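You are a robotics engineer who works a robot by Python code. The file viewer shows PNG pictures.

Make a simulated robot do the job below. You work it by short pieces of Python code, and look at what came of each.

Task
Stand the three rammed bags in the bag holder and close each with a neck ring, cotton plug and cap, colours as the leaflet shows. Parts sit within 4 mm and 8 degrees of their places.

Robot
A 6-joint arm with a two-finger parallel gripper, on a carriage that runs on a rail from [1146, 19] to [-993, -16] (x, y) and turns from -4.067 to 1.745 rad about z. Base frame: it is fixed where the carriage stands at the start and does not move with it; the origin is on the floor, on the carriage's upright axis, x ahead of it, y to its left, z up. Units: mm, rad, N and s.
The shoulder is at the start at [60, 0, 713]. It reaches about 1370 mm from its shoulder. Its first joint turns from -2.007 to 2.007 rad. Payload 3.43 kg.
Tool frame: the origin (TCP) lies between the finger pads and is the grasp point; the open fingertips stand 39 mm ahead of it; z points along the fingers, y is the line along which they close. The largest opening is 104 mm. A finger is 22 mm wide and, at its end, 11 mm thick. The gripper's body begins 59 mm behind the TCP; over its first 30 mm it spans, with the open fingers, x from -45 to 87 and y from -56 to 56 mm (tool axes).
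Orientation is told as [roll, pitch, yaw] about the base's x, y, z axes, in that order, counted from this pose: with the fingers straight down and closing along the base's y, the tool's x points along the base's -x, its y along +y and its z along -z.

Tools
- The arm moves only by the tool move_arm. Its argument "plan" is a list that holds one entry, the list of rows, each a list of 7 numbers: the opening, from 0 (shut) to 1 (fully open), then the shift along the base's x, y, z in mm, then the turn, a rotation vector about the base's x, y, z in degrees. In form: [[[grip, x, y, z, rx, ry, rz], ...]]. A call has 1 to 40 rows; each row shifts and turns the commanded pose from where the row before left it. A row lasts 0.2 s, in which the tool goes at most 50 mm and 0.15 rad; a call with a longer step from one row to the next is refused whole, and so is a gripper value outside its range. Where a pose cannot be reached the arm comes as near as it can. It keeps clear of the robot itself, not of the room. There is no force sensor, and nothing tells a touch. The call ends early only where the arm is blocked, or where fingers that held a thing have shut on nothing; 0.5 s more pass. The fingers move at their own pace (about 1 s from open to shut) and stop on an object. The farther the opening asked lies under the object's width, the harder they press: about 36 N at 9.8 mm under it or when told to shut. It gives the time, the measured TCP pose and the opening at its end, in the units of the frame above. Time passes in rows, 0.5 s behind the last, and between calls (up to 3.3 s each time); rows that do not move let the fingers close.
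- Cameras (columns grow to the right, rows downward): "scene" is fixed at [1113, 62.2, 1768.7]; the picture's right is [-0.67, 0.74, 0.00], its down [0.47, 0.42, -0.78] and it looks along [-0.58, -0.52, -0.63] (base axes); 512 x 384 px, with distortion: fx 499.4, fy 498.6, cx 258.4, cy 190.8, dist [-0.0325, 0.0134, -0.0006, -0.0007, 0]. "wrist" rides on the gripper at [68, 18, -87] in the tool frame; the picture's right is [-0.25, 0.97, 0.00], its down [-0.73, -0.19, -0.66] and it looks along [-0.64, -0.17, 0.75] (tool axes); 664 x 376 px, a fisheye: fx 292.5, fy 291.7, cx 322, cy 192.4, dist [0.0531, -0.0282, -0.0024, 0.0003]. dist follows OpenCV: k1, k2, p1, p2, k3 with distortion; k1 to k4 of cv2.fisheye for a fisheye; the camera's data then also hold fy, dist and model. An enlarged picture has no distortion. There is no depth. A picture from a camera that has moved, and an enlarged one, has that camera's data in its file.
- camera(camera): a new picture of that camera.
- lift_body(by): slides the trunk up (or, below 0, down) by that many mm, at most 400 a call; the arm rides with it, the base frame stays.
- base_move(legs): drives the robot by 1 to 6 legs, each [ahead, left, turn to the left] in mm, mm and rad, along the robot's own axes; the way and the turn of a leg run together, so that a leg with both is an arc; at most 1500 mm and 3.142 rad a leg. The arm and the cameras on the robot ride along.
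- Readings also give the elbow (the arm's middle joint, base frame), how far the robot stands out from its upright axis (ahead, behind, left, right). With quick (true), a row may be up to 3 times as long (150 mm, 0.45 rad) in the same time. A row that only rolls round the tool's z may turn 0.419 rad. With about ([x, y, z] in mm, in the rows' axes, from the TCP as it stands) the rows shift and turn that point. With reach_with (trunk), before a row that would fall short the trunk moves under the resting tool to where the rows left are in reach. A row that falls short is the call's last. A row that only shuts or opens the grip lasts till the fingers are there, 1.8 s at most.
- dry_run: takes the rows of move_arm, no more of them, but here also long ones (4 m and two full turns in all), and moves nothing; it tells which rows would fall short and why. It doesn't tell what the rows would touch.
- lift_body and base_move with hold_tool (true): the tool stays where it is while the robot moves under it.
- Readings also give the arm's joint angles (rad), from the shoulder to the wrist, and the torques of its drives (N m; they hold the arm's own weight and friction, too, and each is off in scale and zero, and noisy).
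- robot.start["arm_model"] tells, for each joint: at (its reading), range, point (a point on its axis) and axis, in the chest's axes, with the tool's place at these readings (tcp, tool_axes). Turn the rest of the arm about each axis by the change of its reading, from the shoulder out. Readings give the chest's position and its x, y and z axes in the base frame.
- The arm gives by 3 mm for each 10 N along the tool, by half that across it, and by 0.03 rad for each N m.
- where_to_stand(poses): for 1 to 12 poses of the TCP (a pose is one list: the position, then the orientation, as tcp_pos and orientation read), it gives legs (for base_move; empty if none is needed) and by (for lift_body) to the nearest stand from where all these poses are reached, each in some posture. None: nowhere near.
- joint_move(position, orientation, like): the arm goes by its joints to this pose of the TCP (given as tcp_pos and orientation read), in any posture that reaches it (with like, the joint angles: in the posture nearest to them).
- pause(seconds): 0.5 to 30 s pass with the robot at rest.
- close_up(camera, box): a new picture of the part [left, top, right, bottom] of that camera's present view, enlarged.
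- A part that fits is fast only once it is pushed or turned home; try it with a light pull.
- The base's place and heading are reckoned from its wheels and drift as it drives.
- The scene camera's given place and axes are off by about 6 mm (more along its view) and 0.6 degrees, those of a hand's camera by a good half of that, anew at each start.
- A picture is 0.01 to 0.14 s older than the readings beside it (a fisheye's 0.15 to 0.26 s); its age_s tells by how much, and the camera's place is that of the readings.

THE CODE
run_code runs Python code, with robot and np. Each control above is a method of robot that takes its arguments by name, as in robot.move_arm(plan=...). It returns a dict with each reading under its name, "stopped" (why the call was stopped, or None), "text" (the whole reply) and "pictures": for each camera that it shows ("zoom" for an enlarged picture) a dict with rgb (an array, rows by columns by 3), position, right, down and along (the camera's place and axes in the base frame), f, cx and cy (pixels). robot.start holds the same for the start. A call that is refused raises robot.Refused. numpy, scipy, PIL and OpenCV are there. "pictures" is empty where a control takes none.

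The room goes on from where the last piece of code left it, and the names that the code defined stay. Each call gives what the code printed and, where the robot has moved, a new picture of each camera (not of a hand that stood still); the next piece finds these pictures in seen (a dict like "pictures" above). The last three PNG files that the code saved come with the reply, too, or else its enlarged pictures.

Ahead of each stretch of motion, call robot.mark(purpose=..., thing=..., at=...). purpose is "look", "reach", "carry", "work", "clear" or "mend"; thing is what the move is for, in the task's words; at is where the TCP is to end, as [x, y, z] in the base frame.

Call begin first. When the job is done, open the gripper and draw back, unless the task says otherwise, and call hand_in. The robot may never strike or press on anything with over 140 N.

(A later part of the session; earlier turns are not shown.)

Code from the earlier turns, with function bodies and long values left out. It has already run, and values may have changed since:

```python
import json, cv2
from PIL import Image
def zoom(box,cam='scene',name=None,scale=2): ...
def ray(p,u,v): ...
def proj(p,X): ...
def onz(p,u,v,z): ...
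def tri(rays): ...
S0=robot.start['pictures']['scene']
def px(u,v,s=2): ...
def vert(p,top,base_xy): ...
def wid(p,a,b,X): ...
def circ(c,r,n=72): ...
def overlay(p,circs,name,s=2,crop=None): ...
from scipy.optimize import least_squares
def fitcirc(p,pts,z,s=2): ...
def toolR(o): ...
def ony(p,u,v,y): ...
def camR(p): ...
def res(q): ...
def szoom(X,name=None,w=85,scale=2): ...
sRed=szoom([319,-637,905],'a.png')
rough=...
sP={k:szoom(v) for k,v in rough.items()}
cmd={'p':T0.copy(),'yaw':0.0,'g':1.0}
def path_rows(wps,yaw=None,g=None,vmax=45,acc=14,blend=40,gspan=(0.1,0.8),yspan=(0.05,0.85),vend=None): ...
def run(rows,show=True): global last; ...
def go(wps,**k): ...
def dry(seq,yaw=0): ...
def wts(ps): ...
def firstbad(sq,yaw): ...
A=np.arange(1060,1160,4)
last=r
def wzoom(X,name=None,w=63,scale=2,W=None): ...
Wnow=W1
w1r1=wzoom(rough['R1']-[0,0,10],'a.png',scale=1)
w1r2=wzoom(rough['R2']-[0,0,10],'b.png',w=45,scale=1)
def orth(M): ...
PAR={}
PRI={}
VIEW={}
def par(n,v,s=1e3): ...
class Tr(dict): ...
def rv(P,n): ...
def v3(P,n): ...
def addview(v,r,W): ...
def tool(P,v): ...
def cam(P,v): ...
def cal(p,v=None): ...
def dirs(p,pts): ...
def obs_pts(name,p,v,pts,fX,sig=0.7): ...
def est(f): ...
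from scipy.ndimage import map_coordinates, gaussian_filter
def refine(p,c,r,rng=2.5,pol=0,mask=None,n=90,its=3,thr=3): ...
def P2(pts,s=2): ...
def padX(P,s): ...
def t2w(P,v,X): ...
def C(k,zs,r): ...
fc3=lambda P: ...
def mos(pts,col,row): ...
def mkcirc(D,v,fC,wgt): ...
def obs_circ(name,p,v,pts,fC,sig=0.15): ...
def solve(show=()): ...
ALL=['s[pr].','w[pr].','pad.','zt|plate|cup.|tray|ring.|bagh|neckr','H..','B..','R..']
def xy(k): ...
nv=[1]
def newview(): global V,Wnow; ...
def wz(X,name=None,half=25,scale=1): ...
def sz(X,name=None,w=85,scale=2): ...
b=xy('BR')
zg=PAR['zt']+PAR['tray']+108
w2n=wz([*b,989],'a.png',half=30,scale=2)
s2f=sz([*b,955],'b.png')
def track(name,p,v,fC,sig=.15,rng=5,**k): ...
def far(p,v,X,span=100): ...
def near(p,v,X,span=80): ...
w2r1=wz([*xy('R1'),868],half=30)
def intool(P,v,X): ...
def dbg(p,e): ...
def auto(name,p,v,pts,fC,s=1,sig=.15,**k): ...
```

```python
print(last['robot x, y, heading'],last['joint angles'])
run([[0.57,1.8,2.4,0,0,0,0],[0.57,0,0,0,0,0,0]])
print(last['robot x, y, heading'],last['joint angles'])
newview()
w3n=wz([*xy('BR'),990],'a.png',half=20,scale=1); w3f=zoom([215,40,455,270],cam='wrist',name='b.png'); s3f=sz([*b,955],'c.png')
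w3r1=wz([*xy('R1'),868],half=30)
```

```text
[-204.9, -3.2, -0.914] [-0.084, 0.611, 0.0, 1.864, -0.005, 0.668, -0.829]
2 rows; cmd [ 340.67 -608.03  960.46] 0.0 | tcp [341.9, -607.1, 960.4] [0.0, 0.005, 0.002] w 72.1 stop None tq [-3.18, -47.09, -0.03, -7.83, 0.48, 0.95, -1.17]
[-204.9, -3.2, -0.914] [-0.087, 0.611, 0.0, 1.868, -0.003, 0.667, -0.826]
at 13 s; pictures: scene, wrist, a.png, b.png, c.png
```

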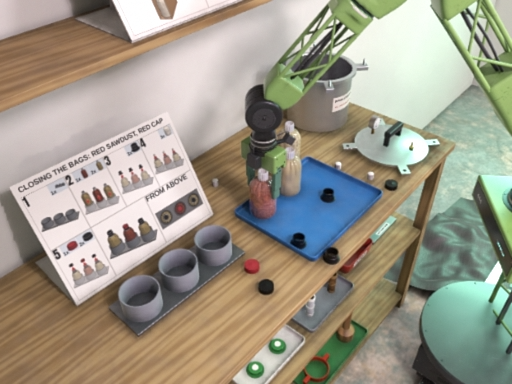

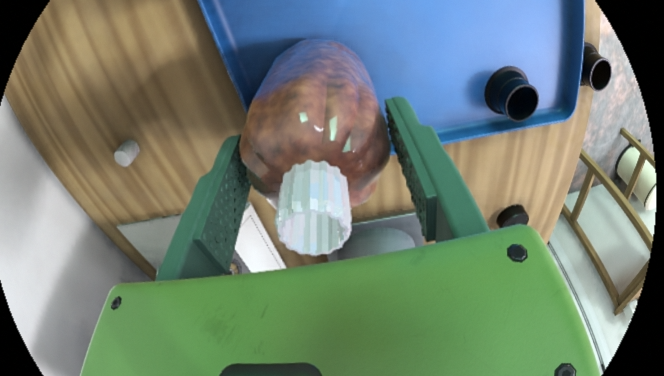

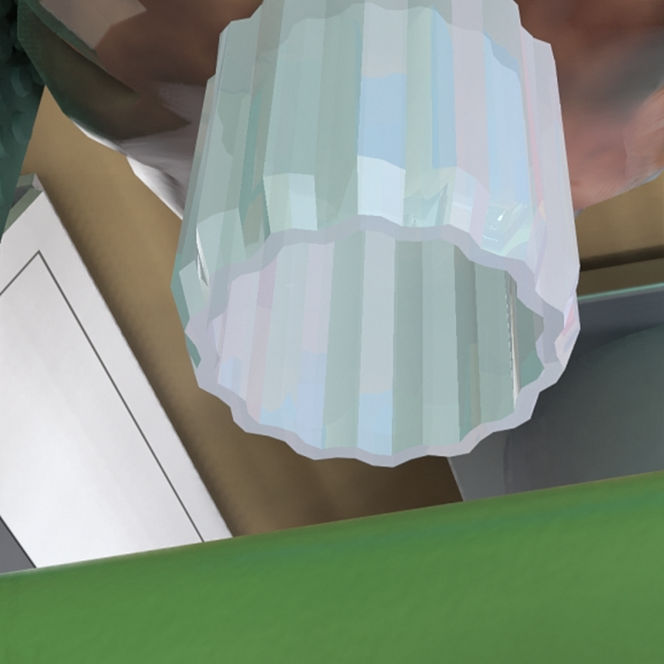

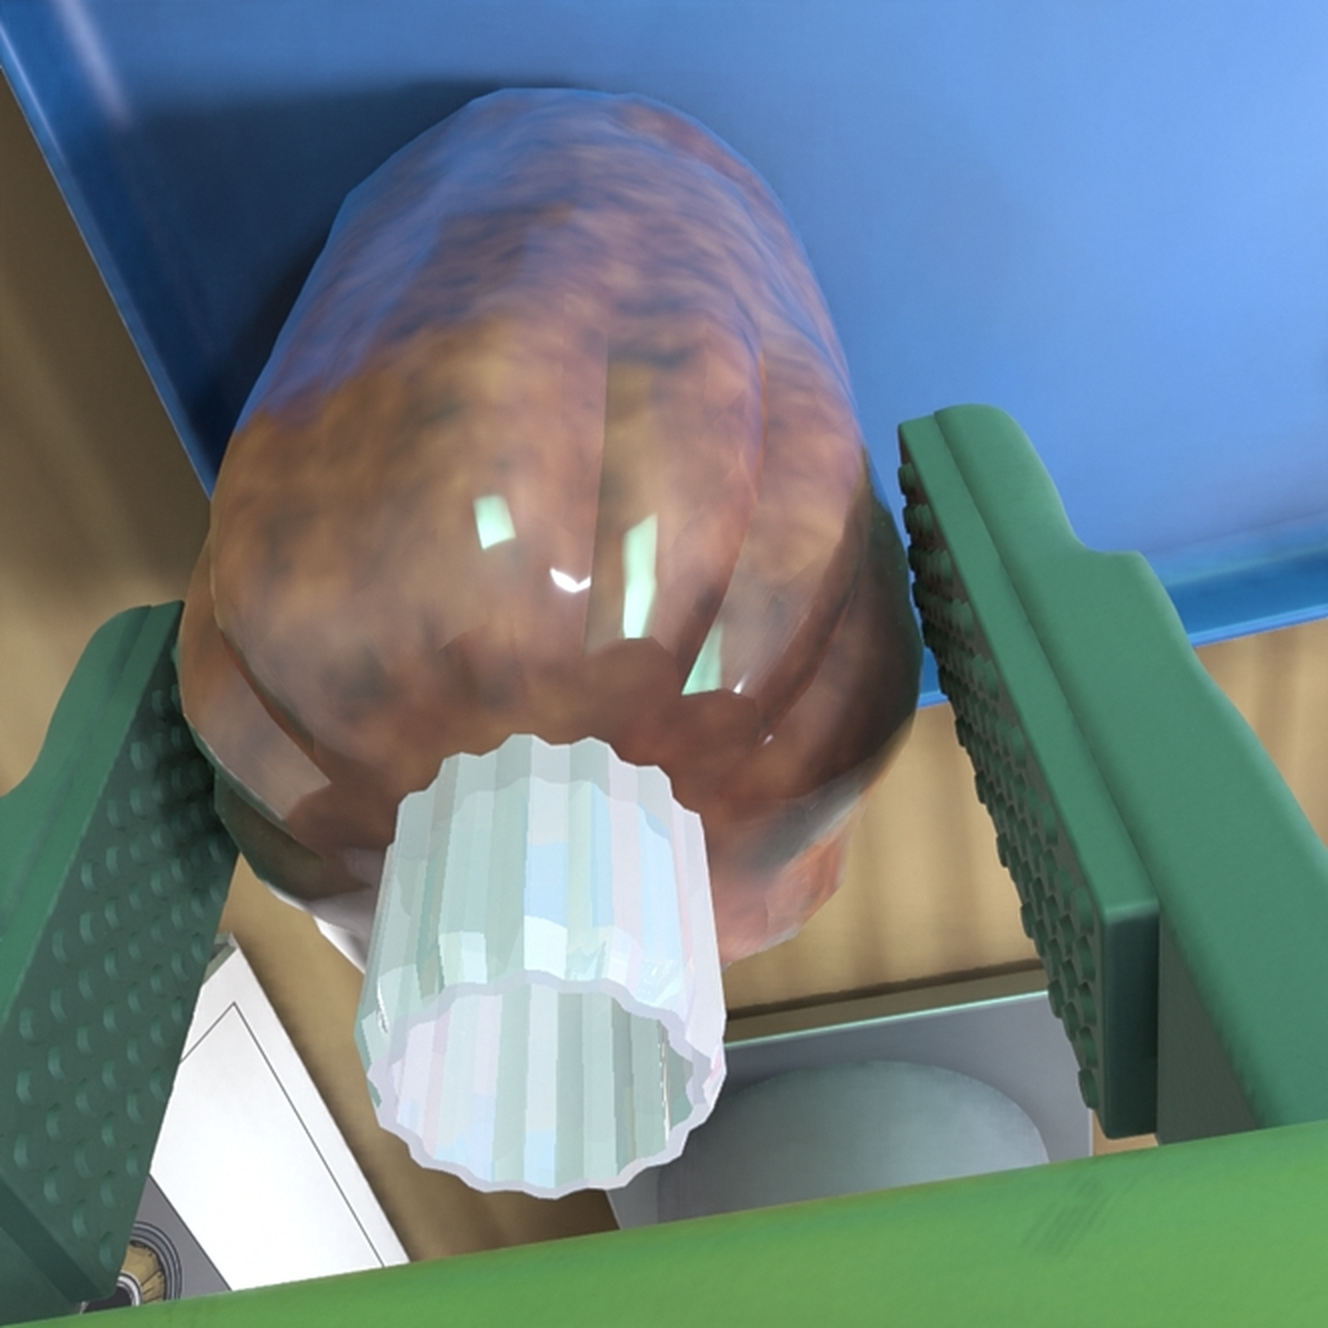

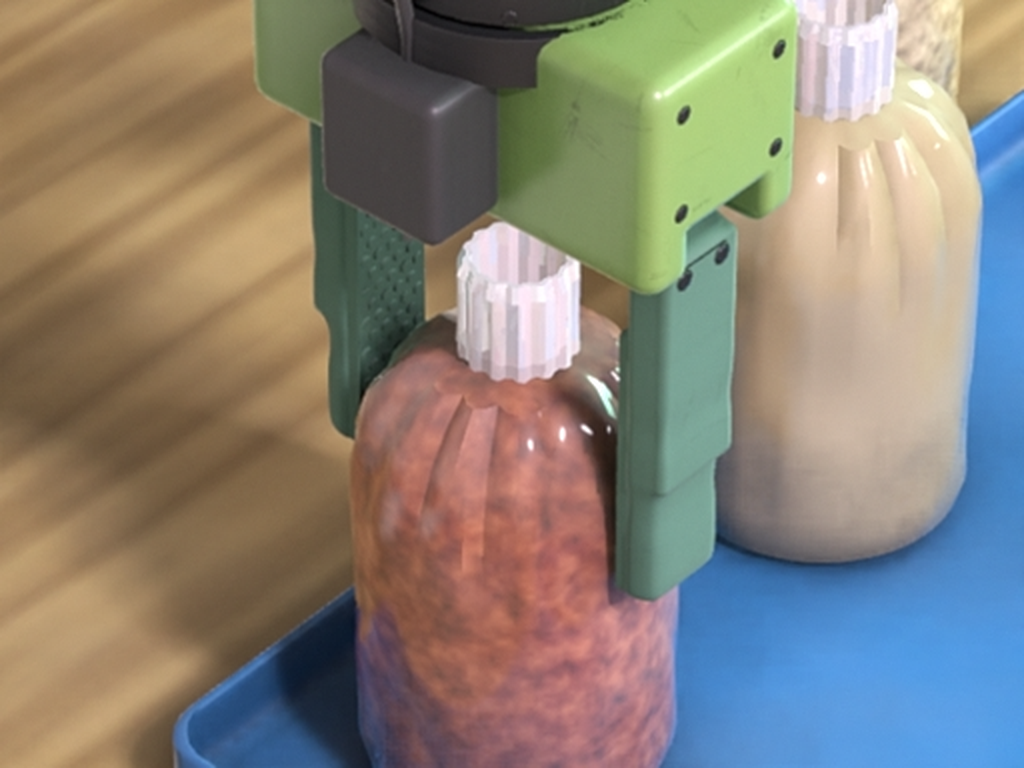

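```python
def onx(p,u,v,x):
    o,d=ray(p,u,v); return o+d*(x-o[0])/d[0]
q=cal(w3f,'tool')
for uv,x in (((898,424),1),((1101,915),1),((1104,1138),-1),((115,1293),-1)): print(onx(q,*px(*uv),x*PAR['padw']))
for i in range(3): PRI[f'v1p{i}']=(0,2.0 if i<2 else .7)
auto('w3R1',w3r1,'v3',proj(cal(w3r1,'v3'),circ(C('R1',['zt','tray','ringh'],'ringi')(PAR)[:3],12,8)),C('R1',['zt','tray','ringh'],'ringi'),pol=1,rng=14) if False else None
obs_circ('w3BR',w3n,'v3',[(198,387),(185,335),(208,284),(285,228),(368,215),(452,224),(524,264),(565,318),(564,362),(523,424),(462,455),(388,467),(309,459),(244,431)],C('BR',['zt','tray','bagh'],'neckr'),.3)
def darkfit(p,v,fC,thr=None):
    """inner dark disc of a ring seen from above -> boundary points"""
    x,y,z,r=fC(PAR); q=cal(p,v); c0=proj(q,[x,y,z])[0]; E=proj(q,circ([x,y,z],r,60))
    im=gaussian_filter(p['rgb'][...,0].astype(float),.7); pts=[]
    for e in E:
        t=np.linspace(.5,1.5,200); L=c0+t[:,None]*(e-c0); pr=map_coordinates(im,[L[:,1],L[:,0]],order=1,mode='nearest')
        k=max(1,int(2/np.linalg.norm(L[1]-L[0]))); g=pr[k:]-pr[:-k]; j=np.where(g>(thr or 14))[0]
        if len(j): pts.append(L[j[0]+k])
    X=np.array([onz(q,*a,z) for a in pts])[:,:2]
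    o=least_squares(lambda k:np.linalg.norm(X-k[:2],axis=1)-k[2],[x,y,r],loss='cauchy',f_scale=.3)
    return proj(q,circ([*o.x[:2],z],o.x[2],8))
def ringobs(name,p,v,fC,**k): return auto(name,p,v,darkfit(p,v,fC),fC,pol=1,**k)
ringobs('w3R1',w3r1,'v3',C('R1',['zt','tray','ringh'],'ringi'))
solve(show=ALL+['v[123].*'])
print('neck in tool',est(lambda P:intool(P,'v3',C('BR',['zt','tray','bagh'],'neckr')(P)[:3])))
for v in VIEW: print(v,tool(PAR,v)[0],{k:VIEW[v][k] for k in ('Ta','Tb','cmd')})
Image.fromarray(w3r1['dbg']).save('a.png')
```

```text
[10.41 36.48 34.16]
[ 10.41  36.44 -34.32]
[-10.41  36.28 -34.4 ]
[-10.41 -36.39 -34.31]
w3R1 88 [ 374.9  -458.44  876.29] 14.29 pred [ 373.02 -460.44  876.29   14.31]
large rms: {'sH3b': 1.4, 'sBR': 1.7, 'sB2': 1.6, 'sB3': 1.9}
sp0=-6.76(3.96)  sr0=0.44(0.08)  sp1=-14.42(3.57)  sr1=-0.62(0.09)  sp2=-3.92(3.52)  sr2=-0.87(0.15)
wp0=2.51(0.35)  wr0=-0.09(0.09)  wp1=3.30(0.31)  wr1=-0.39(0.10)  wp2=-6.42(0.70)  wr2=0.01(0.11)
padw=10.39(0.11)  padt=39.07(0.40)  padb=-28.93(0.53)  padh=51.92(0.21)
zt=850.56(0.89)  plate=7.53(0.44)  cuph=59.70(0.48)  cupr=44.21(0.18)  tray=3.90(0.21)  ringh=22.19(0.54)  ringr=15.93(0.10)  bagh=136.23(0.74)  neckr=12.14(0.08)  ringi=14.25(0.07)  ringb=21.50(3.00)
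H1x=758.93(1.81)  H1y=-599.96(1.18)  H2x=649.49(1.39)  H2y=-597.05(0.93)  H3x=540.34(1.00)  H3y=-594.45(0.70)
BRx=341.79(0.54)  BRy=-607.03(0.50)  B2x=223.96(0.80)  B2y=-613.58(0.70)  B3x=114.37(1.32)  B3y=-700.55(1.00)
R1x=374.41(0.66)  R1y=-459.35(0.80)  R2x=358.40(0.78)  R2y=-368.76(1.11)  R3x=180.05(0.96)  R3y=-505.68(0.82)
v1p0=3.25(0.57)  v1r0=-0.06(0.07)  v1p1=3.67(0.55)  v1r1=0.07(0.09)  v1p2=0.72(0.51)  v1r2=0.09(0.09)  v2p0=0.28(0.51)  v2r0=0.01(0.08)  v2p1=-0.07(0.49)  v2r1=-0.07(0.10)  v2p2=-0.64(0.45)  v2r2=0.02(0.09)  v3p0=-0.63(0.51)  v3r0=0.02(0.09)  v3p1=-0.29(0.49)  v3r1=-0.09(0.10)  v3p2=-0.06(0.47)  v3r2=-0.07(0.10)
neck in tool (array([ -0.97,  -0.27, -30.16]), array([0.38, 0.2 , 0.6 ]))
v1 [ 308.77 -644.3  1067.23] {'Ta': array([ 304.8, -648.4, 1066.6]), 'Tb': array([ 306.26, -647.53, 1066.43]), 'cmd': array([ 304.8, -648.4, 1066.6])}
v2 [ 339.81 -609.56  960.97] {'Ta': array([ 338.8, -609.8,  961.8]), 'Tb': array([ 340.27, -609.19,  961.42]), 'cmd': array([ 338.87, -610.43,  960.46])}
v3 [ 340.74 -606.77  960.53] {'Ta': array([ 341.9, -607.1,  960.4]), 'Tb': array([ 340.84, -605.85,  960.79]), 'cmd': array([ 340.67, -608.03,  960.46])}
at 13 s; pictures: a.png
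```

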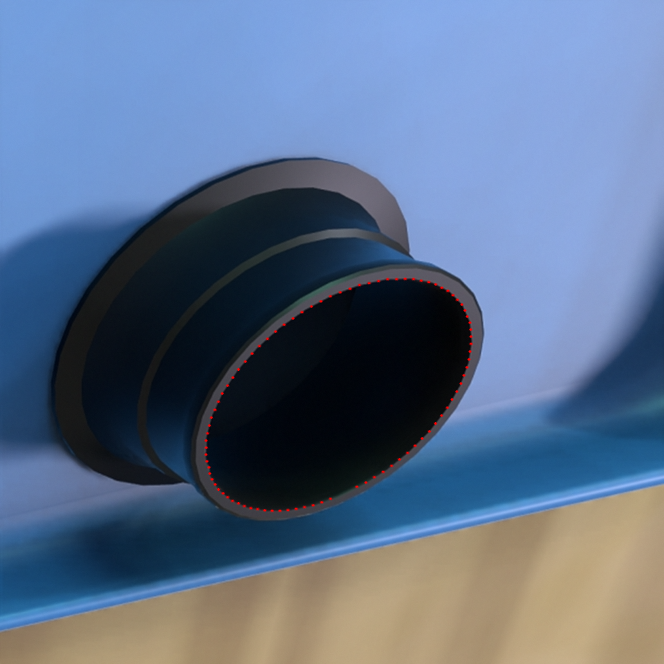

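```python
h=xy('H2')-[1.0,-0.3]-[0.5,1.0]
robot.mark(purpose='carry',thing='red rammed bag',at=[*map(float,h),964])
go([[cmd['p'][0]+25,cmd['p'][1],1045],[h[0]-10,h[1],1045],[*h,1027]],blend=[70,30],acc=11)
newview()
w4a=zoom([215,0,455,270],cam='wrist',name='a.png'); s4=sz([*h,945],'b.png',w=120)
```

```text
12 rows; cmd [ 647.99 -597.75 1027.  ] 0.0 | tcp [424.0, -603.0, 1041.8] [0.0, 0.005, 0.002] w 59.9 stop stopped in row 5: the held thing left the tool; the commanded pose is now the measured one tq [-0.55, -49.02, -2.37, -8.77, 0.35, 1.3, -1.13]
at 14 s; pictures: scene, wrist, a.png, b.png
```

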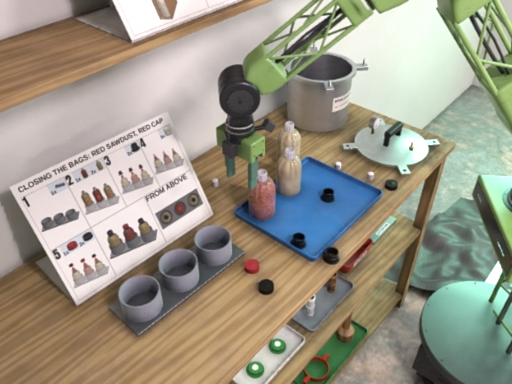

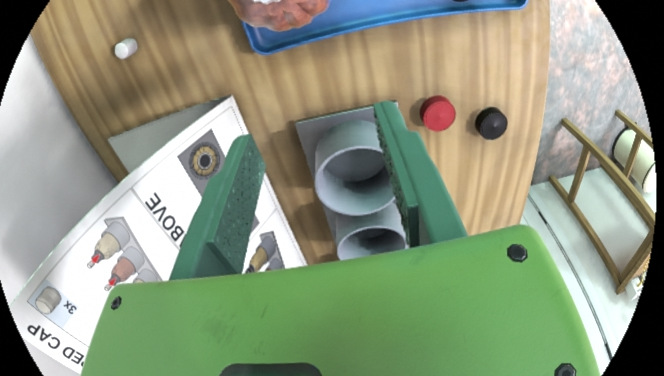

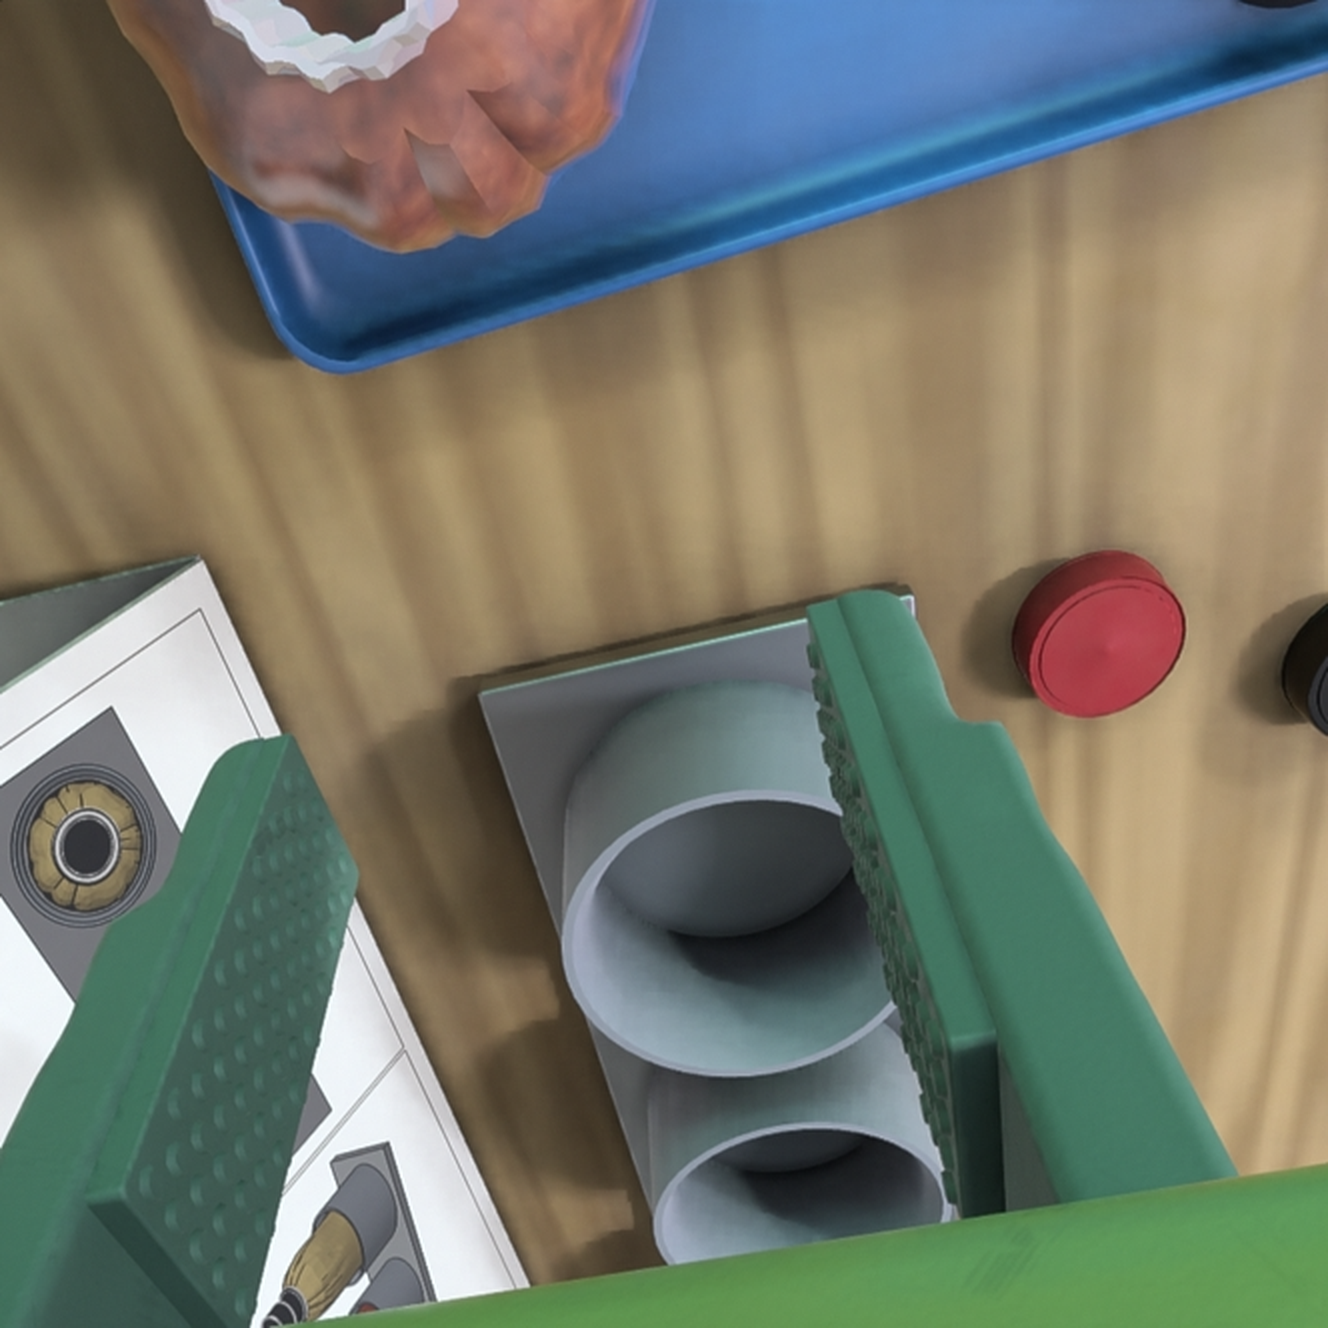

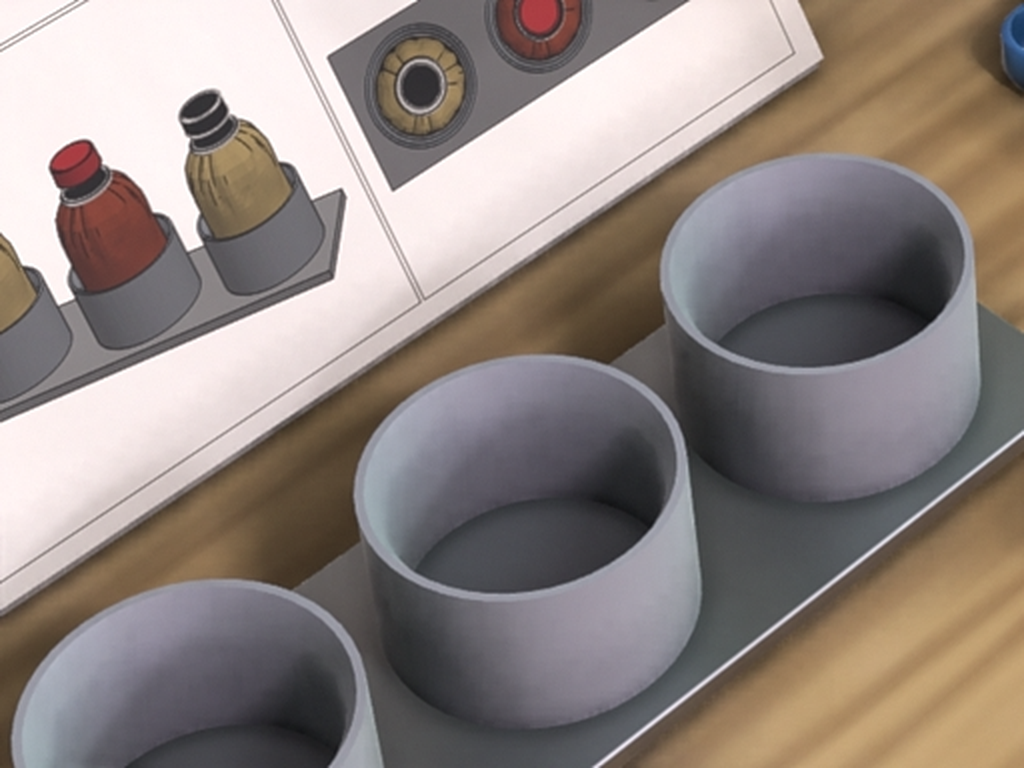

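```python
cmd['p']=np.array(last['tcp_pos']); VIEW[V]['cmd']=cmd['p'].copy()
_run=run
def run(rows,show=True):
    r=_run(rows,show)
    if r['stopped']: cmd['p']=np.array(r['tcp_pos']); cmd['yaw']=np.degrees(r['orientation'][2])
    return r
q=cal(w4a,'tool')
for uv,x in (((806,606),1),((952,1042),1),((293,735),1),((359,876),-1),((122,1198),1)): print(onx(q,*px(*uv),x*PAR['padw']))
s4b=sz([*xy('BR'),922],w=70)
zb=PAR['zt']+PAR['tray']
w4n=wz([*xy('BR'),990],'b.png',half=25)
w4h=wz([*xy('H3'),905],half=60); w4c=wz([*xy('CR')+[12,22],860],half=35); w4d=wz([*xy('CB1')+[10,20],860],half=35)
Image.fromarray(np.hstack([p['rgb'] for p in (w4h,w4c,w4d)])).save('c.png')
overlay(cal(sRed),[([*xy('BR'),zb+z],36) for z in (10,30,55,72,90)],'a0.png')
A=np.array(Image.open('a0.png'))[:,250:780]; B=cv2.resize(s4b['rgb'],None,fx=2,fy=2,interpolation=cv2.INTER_CUBIC)
Image.fromarray(np.hstack([B,A])).save('a.png')
```

```text
[10.39 30.36 32.29]
[ 10.39  30.66 -36.27]
[ 10.39 -30.28  31.35]
[-10.39 -30.27  30.78]
[ 10.39 -30.52 -36.94]
Traceback (most recent call last):
  File "code33", line 11, in <module>
    w4n=wz([*xy('BR'),990],'b.png',half=25)
  File "code27", line 10, in wz
    return zoom([round(x) for x in (u-w/2,v-w/2,u+w/2,v+w/2)],cam='wrist',name=name,scale=scale)
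  File "code2", line 2, in zoom
    r=robot.close_up(camera=cam,box=[int(b) for b in box])
Refused: -80 is not a number from 0 to 376
at 14 s; pictures: 272_zoom.png
```

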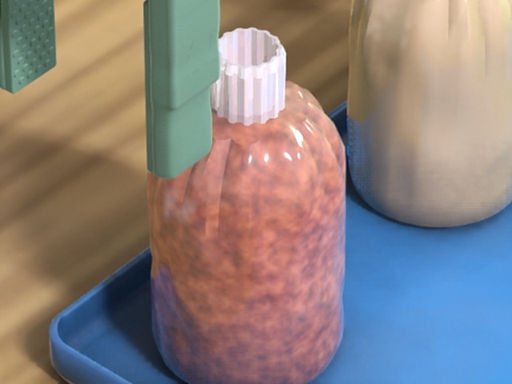

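```python
def wz(X,name=None,half=25,scale=1):
    q=cal(Wnow,V); u,v=proj(q,X)[0]; w=max(40,2*half/np.linalg.norm(np.array(X)-q['position'])*292.5)
    l,t,r_,b_=u-w/2,v-w/2,u+w/2,v+w/2
    if t<0:   # a flat box at the top edge is widened to a square
        vc=max(v,4); ww=w/2+(vc-v); l,r_,t,b_=u-ww,u+ww,0,2*vc
    return zoom([round(x) for x in (max(l,0),t,min(r_,664),min(b_,376))],cam='wrist',name=name,scale=scale)
w4n=wz([*xy('BR'),990],'b.png',half=20,scale=2)
w4h=wz([*xy('H3'),905],half=60); w4c=wz([*xy('CR')+[12,22],860],half=35); w4d=wz([*xy('CB1')+[10,20],860],half=35)
Image.fromarray(np.hstack([p['rgb'] for p in (w4h,w4c,w4d)])).save('c.png')
overlay(cal(sRed),[([*xy('BR'),zb+z],35.5) for z in (10,30,55,72,90)],'a.png')
```

```text
at 14 s; pictures: b.png, c.png, a.png
```

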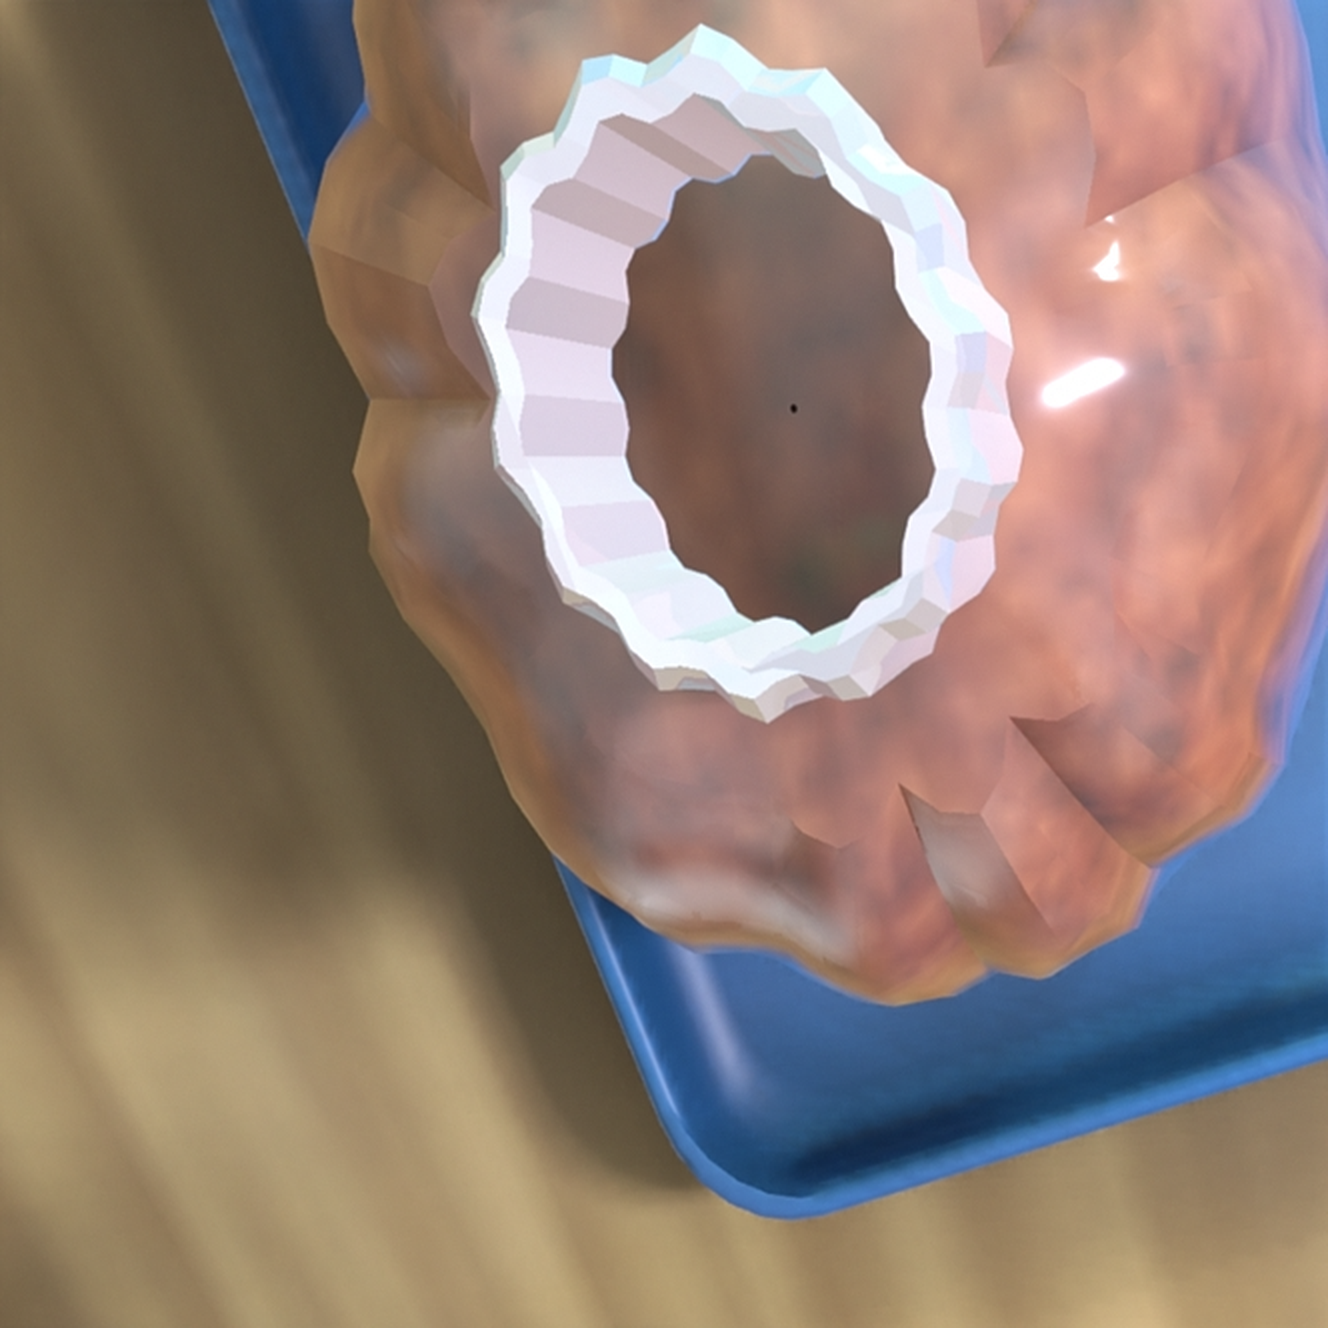

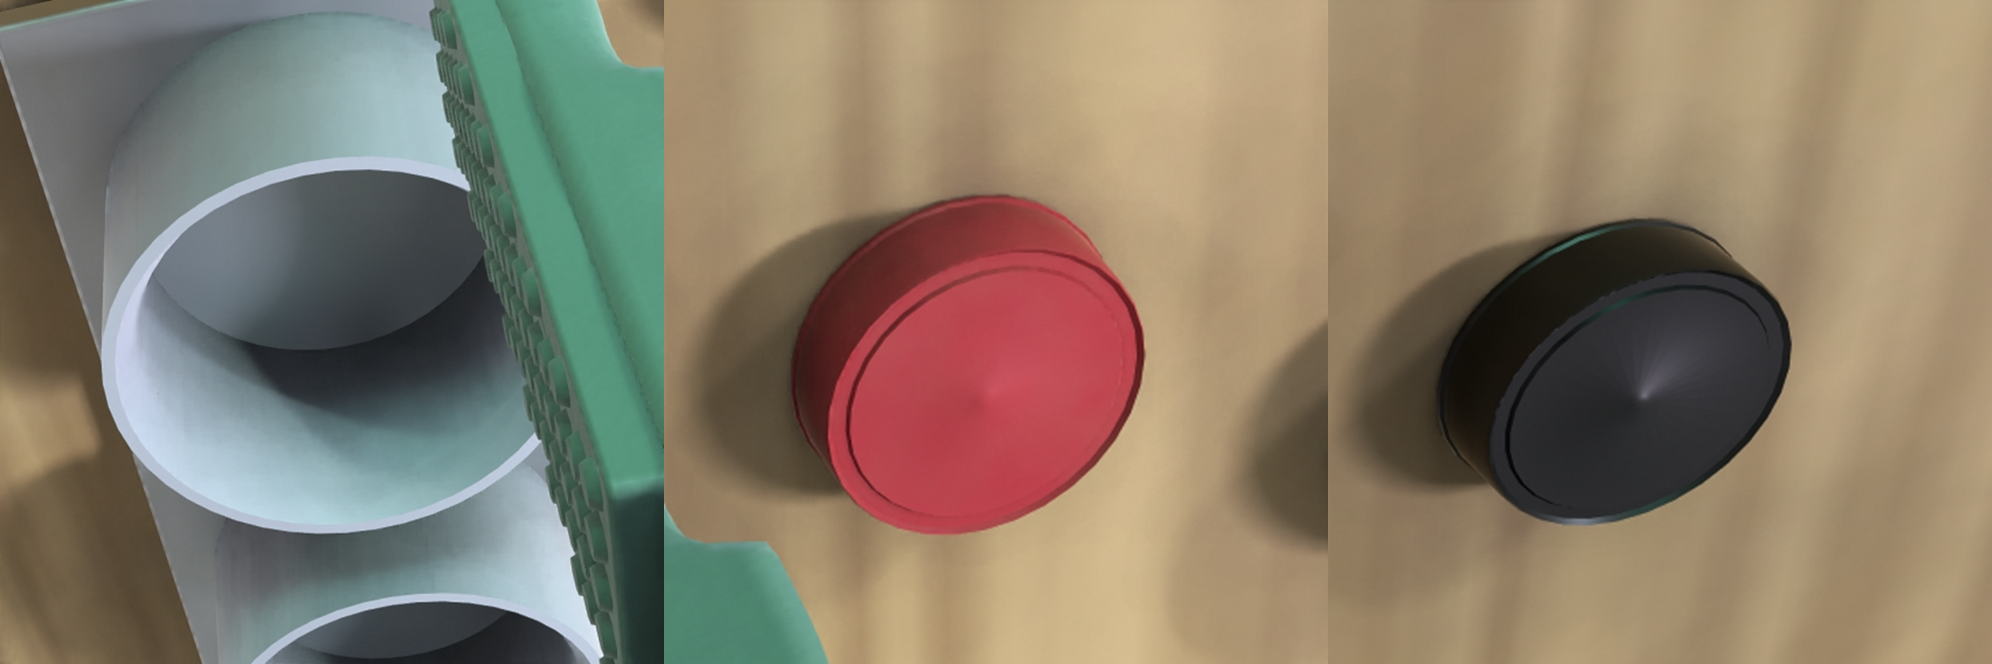

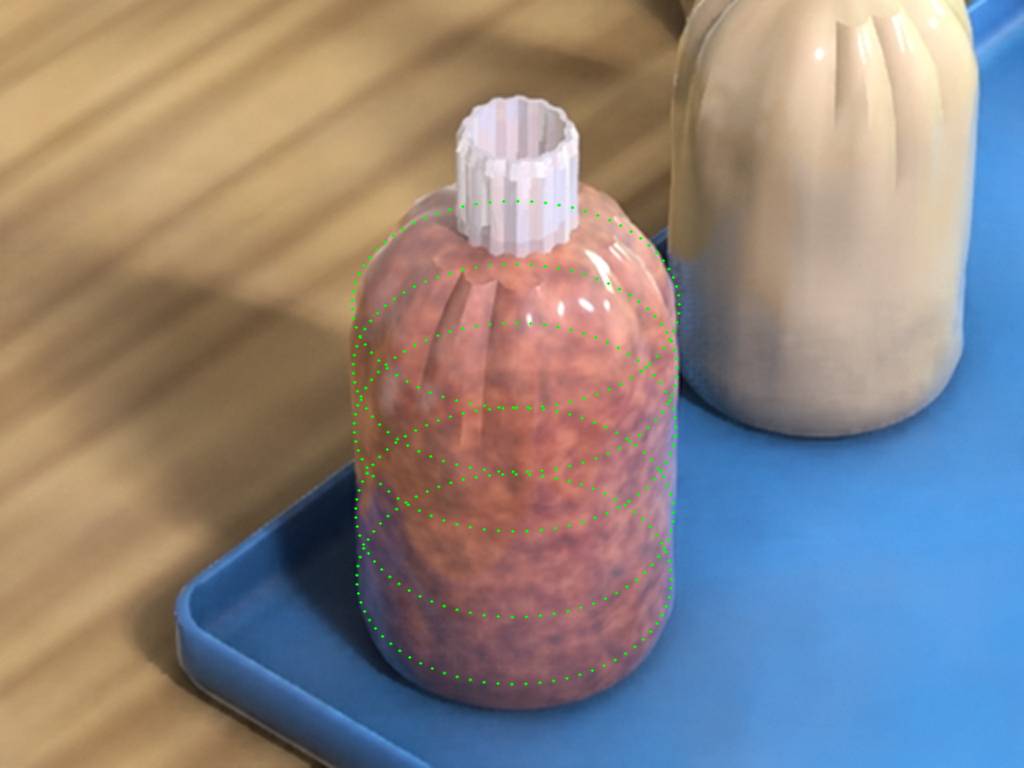

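```python
par('BQx',345);par('BQy',-607);par('caph',14,3);par('capr',18.3,2)
for k in ('CR','CB1','CB2','P1','P2','P3'):
    X=onz(cal(sP[k]),*proj(sP[k],rough[k])[0],PAR['zt']+(14 if k[0]=='C' else 18)); par(k+'x',X[0]);par(k+'y',X[1])
auto('w4H3',w4h,'v4',[(101,370),(360,156),(320,534),(200,203),(480,490),(160,478)],C('H3',['zt','cuph'],'cupr'),mask=lambda u,v,a:u<410+v*.27)
obs_circ('w4H2',w4h,'v4',[(252,660),(330,611),(440,593),(520,604),(570,627)],C('H2',['zt','cuph'],'cupr'),.4)
obs_circ('w4BQ',w4n,'v4',P2([(505,180),(585,85),(700,56),(815,100),(906,182),(958,330),(968,478),(938,585),(870,645),(775,672),(665,668),(565,588),(498,455),(480,312)]),C('BQ',['zt','tray','bagh'],'neckr'),.4)
obs_circ('s4BQ',s4b,None,[(213,50),(248,27),(284,50),(248,72)],C('BQ',['zt','tray','bagh'],'neckr'),.5)
auto('w4CR',w4c,'v4',[(481,350),(280,534),(410,478),(180,487),(455,280)],C('CR',['zt','caph'],'capr'),mask=far(w4c,'v4',xy('CR'),85))
auto('w4CB1',w4d,'v4',[(463,345),(250,525),(400,460),(170,488),(445,295)],C('CB1',['zt','caph'],'capr'),mask=far(w4d,'v4',xy('CB1'),85))
for k,pts,col in (('CR',[(61,968),(198,865),(335,968),(198,1070)],0),('CB1',[(423,958),(567,846),(710,958),(567,1068)],1),('CB2',[(841,958),(950,892),(1074,972),(962,1035)],2)):
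    obs_circ('s'+k,sP[k],None,mos(pts,col,2),C(k,['zt','caph'],'capr'),.25)
solve(show=ALL+['v4.*','C.*|cap.'])
for v in VIEW: print(v,tool(PAR,v)[0],{k:VIEW[v][k] for k in ('Ta','Tb','cmd')})
print('cup inner bottom',fitcirc(cal(w4h,'v4'),[(165,287),(230,335),(310,350),(400,330),(470,275)],PAR['zt']+PAR['plate'],1))
```

```text
w4H3 62 [ 543.25 -591.73  910.26] 44.79 pred [ 540.34 -594.45  910.26   44.21]
w4CR 42 [ 511.73 -493.07  864.56] 18.19 pred [ 511.69 -494.4   864.56   18.3 ]
w4CB1 43 [ 536.74 -425.97  864.56] 18.21 pred [ 537.26 -427.85  864.56   18.3 ]
large rms: {'sH3b': 1.4, 'sH1b': 1.4, 'sBR': 1.7, 'sB2': 1.6, 'sB3': 1.8}
sp0=-7.28(3.57)  sr0=0.40(0.08)  sp1=-10.16(3.25)  sr1=-0.63(0.08)  sp2=-2.52(3.20)  sr2=-0.70(0.14)
wp0=2.52(0.32)  wr0=-0.07(0.08)  wp1=3.39(0.29)  wr1=-0.32(0.09)  wp2=-6.70(0.67)  wr2=0.02(0.11)
padw=10.40(0.11)  padt=39.07(0.40)  padb=-29.03(0.52)  padh=52.01(0.20)
zt=850.79(0.86)  plate=7.62(0.44)  cuph=59.85(0.46)  cupr=44.29(0.17)  tray=3.94(0.20)  ringh=22.14(0.51)  ringr=15.96(0.09)  bagh=136.25(0.70)  neckr=12.18(0.07)  ringi=14.27(0.06)  ringb=21.50(3.00)
H1x=759.87(1.56)  H1y=-598.31(1.00)  H2x=650.25(1.18)  H2y=-595.70(0.77)  H3x=540.93(0.81)  H3y=-593.42(0.57)
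BRx=342.03(0.46)  BRy=-606.63(0.44)  B2x=223.86(0.77)  B2y=-613.62(0.65)  B3x=114.24(1.26)  B3y=-701.15(0.93)  BQx=345.45(0.48)  BQy=-606.48(0.48)
R1x=374.35(0.57)  R1y=-458.62(0.71)  R2x=358.05(0.70)  R2y=-367.92(1.00)  R3x=179.80(0.94)  R3y=-505.60(0.76)
v4p0=-0.19(0.48)  v4r0=-0.12(0.09)  v4p1=-0.90(0.46)  v4r1=0.16(0.09)  v4p2=-1.05(0.46)  v4r2=-0.21(0.09)
CRx=511.11(0.78)  CRy=-494.63(0.69)  CB1x=536.24(0.92)  CB1y=-427.79(0.90)  CB2x=14.35(1.70)  CB2y=-399.28(1.26)  caph=11.93(0.45)  capr=18.33(0.09)
v1 [ 309.01 -644.02 1067.66] {'Ta': array([ 304.8, -648.4, 1066.6]), 'Tb': array([ 306.26, -647.53, 1066.43]), 'cmd': array([ 304.8, -648.4, 1066.6])}
v2 [ 339.95 -609.16  961.24] {'Ta': array([ 338.8, -609.8,  961.8]), 'Tb': array([ 340.27, -609.19,  961.42]), 'cmd': array([ 338.87, -610.43,  960.46])}
v3 [ 340.77 -606.33  960.88] {'Ta': array([ 341.9, -607.1,  960.4]), 'Tb': array([ 340.84, -605.85,  960.79]), 'cmd': array([ 340.67, -608.03,  960.46])}
v4 [ 424.16 -604.06 1040.47] {'Ta': array([ 424. , -603. , 1041.8]), 'Tb': array([ 424.71, -603.33, 1041.24]), 'cmd': array([ 424. , -603. , 1041.8])}
cup inner bottom (array([ 541.84, -593.14,   38.03]), array([ 0.05, -0.07, -0.04,  0.12, -0.06]))
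at 14 s; pictures: none, as the robot has not moved
```

```python
b=xy('BQ')-[0.3,0.5]
robot.mark(purpose='mend',thing='red rammed bag',at=[*map(float,b),944])
rows=path_rows([[b[0]+5,b[1],1020],[*b,943.5]],g=1.0,gspan=(0,1),blend=50,acc=10)
run(rows+[[0,0,0,0,0,0,0],[0,0,0,0,0,0,0]])
newview()
w5f=zoom([200,40,455,290],cam='wrist',name='b.png',scale=1); s5f=sz([*b,940],'c.png')
```

```text
10 rows; cmd [ 345.15 -606.98  943.5 ] 0.0 | tcp [345.7, -606.2, 942.7] [-0.003, 0.004, -0.001] w 71.3 stop None tq [-3.19, -49.4, -0.11, -6.62, 0.43, 1.13, -1.02]
at 17 s; pictures: scene, wrist, b.png, c.png
```

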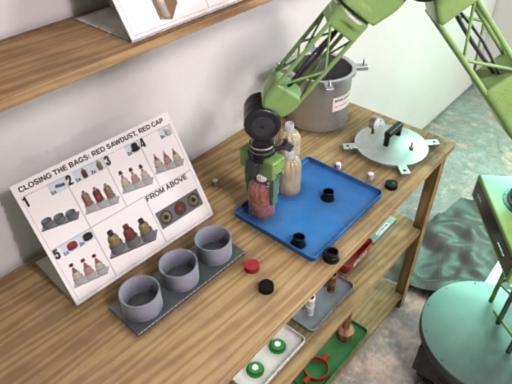

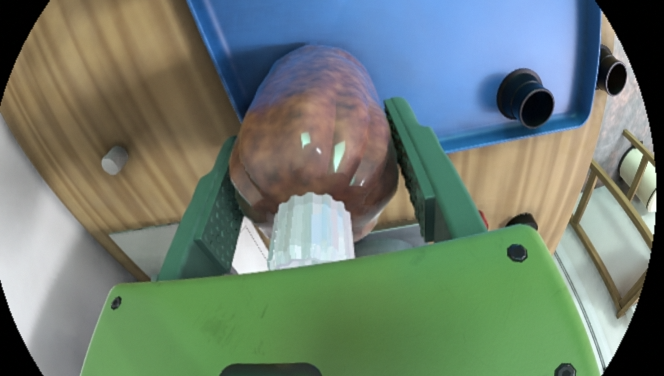

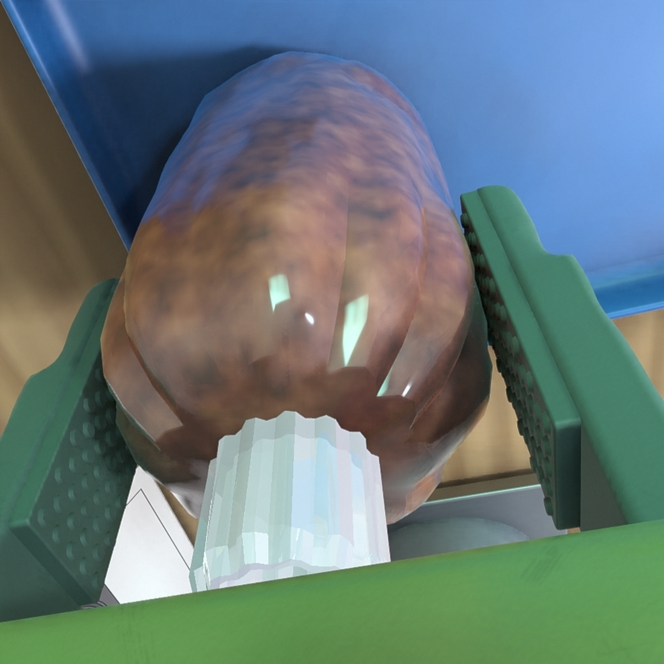

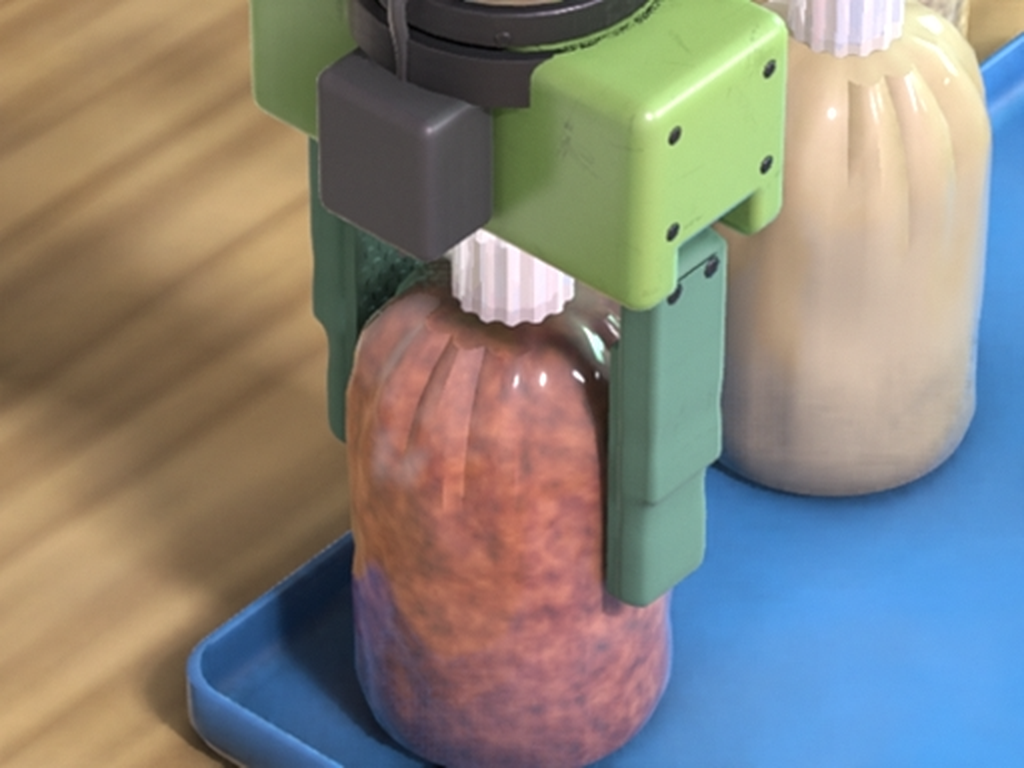

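```python
h=xy('H2')-[0.3,0.5]
robot.mark(purpose='carry',thing='red rammed bag',at=[*map(float,h),948])
go([cmd['p']+[0,0,24]],acc=5)
newview()
w6f=zoom([200,40,455,290],cam='wrist',scale=1); s6f=sz([*b,940],'c.png')
Image.fromarray(np.hstack([w5f['rgb'],w6f['rgb']])).save('b.png')
```

```text
4 rows; cmd [ 345.15 -606.98  967.5 ] 0.0 | tcp [346.2, -607.9, 967.5] [-0.001, 0.004, 0.001] w 71.3 stop None tq [-2.95, -48.46, -1.86, -8.36, 0.02, 1.35, -0.74]
at 18 s; pictures: scene, wrist, c.png, b.png
```

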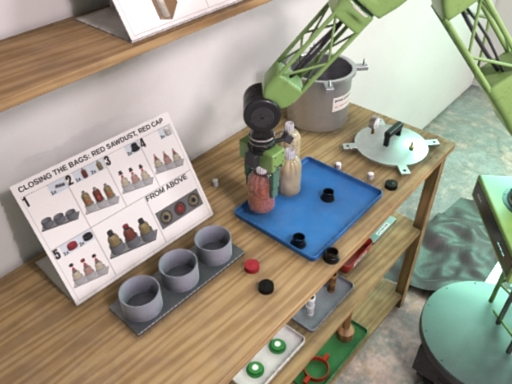

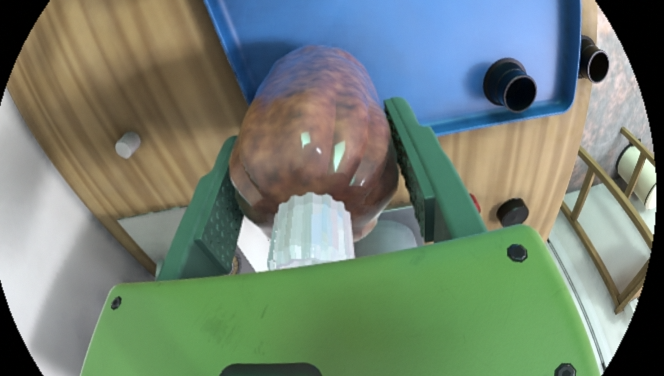

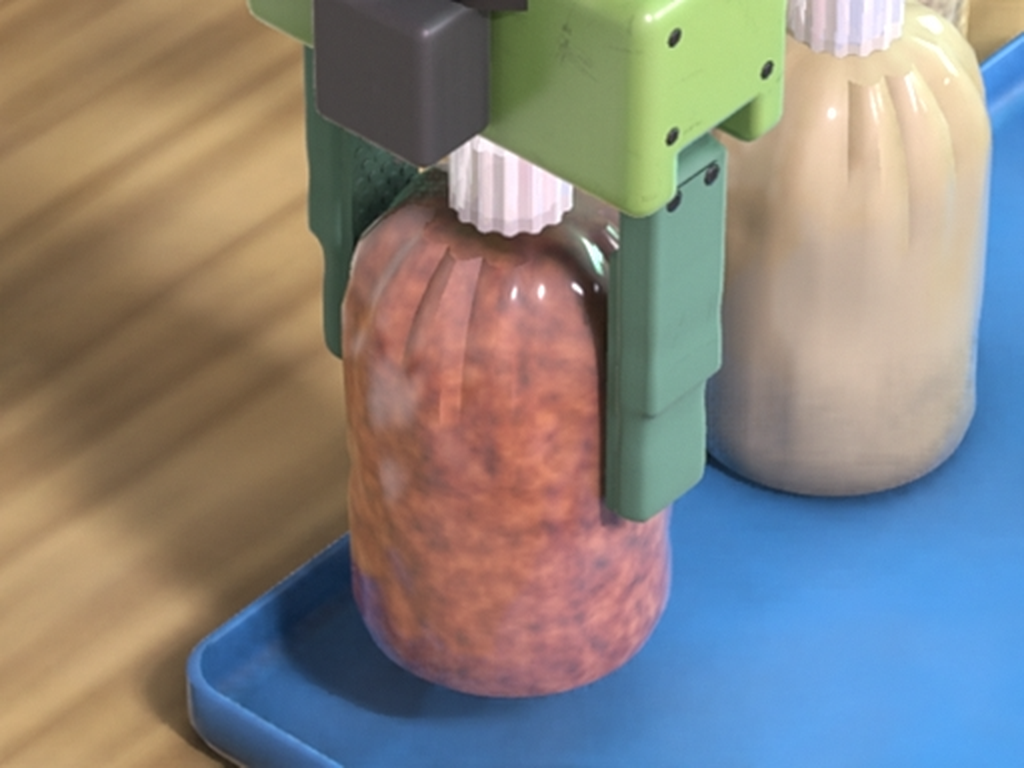

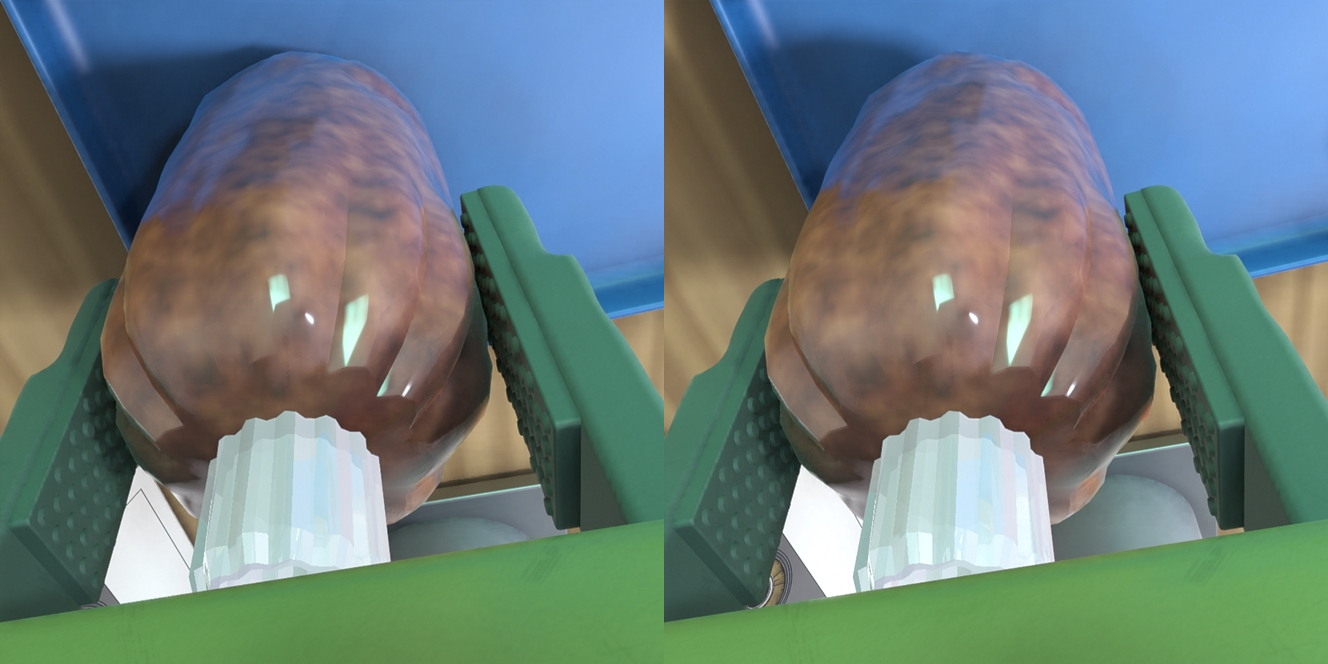

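```python
go([[375,-606,1024],[h[0]-25,h[1],1024],[*h,1010]],blend=[50,40],acc=8,vmax=40)
newview()
w7f=zoom([200,40,455,290],cam='wrist',name='a.png',scale=2); s7=sz([*h,930],'b.png',w=100)
```

```text
13 rows; cmd [ 649.95 -596.2  1010.  ] 0.0 | tcp [651.9, -597.7, 1009.3] [-0.001, 0.004, 0.001] w 71.3 stop None tq [-3.13, -65.6, -1.84, -11.21, 0.46, 1.08, -0.92]
at 21 s; pictures: scene, wrist, a.png, b.png
```

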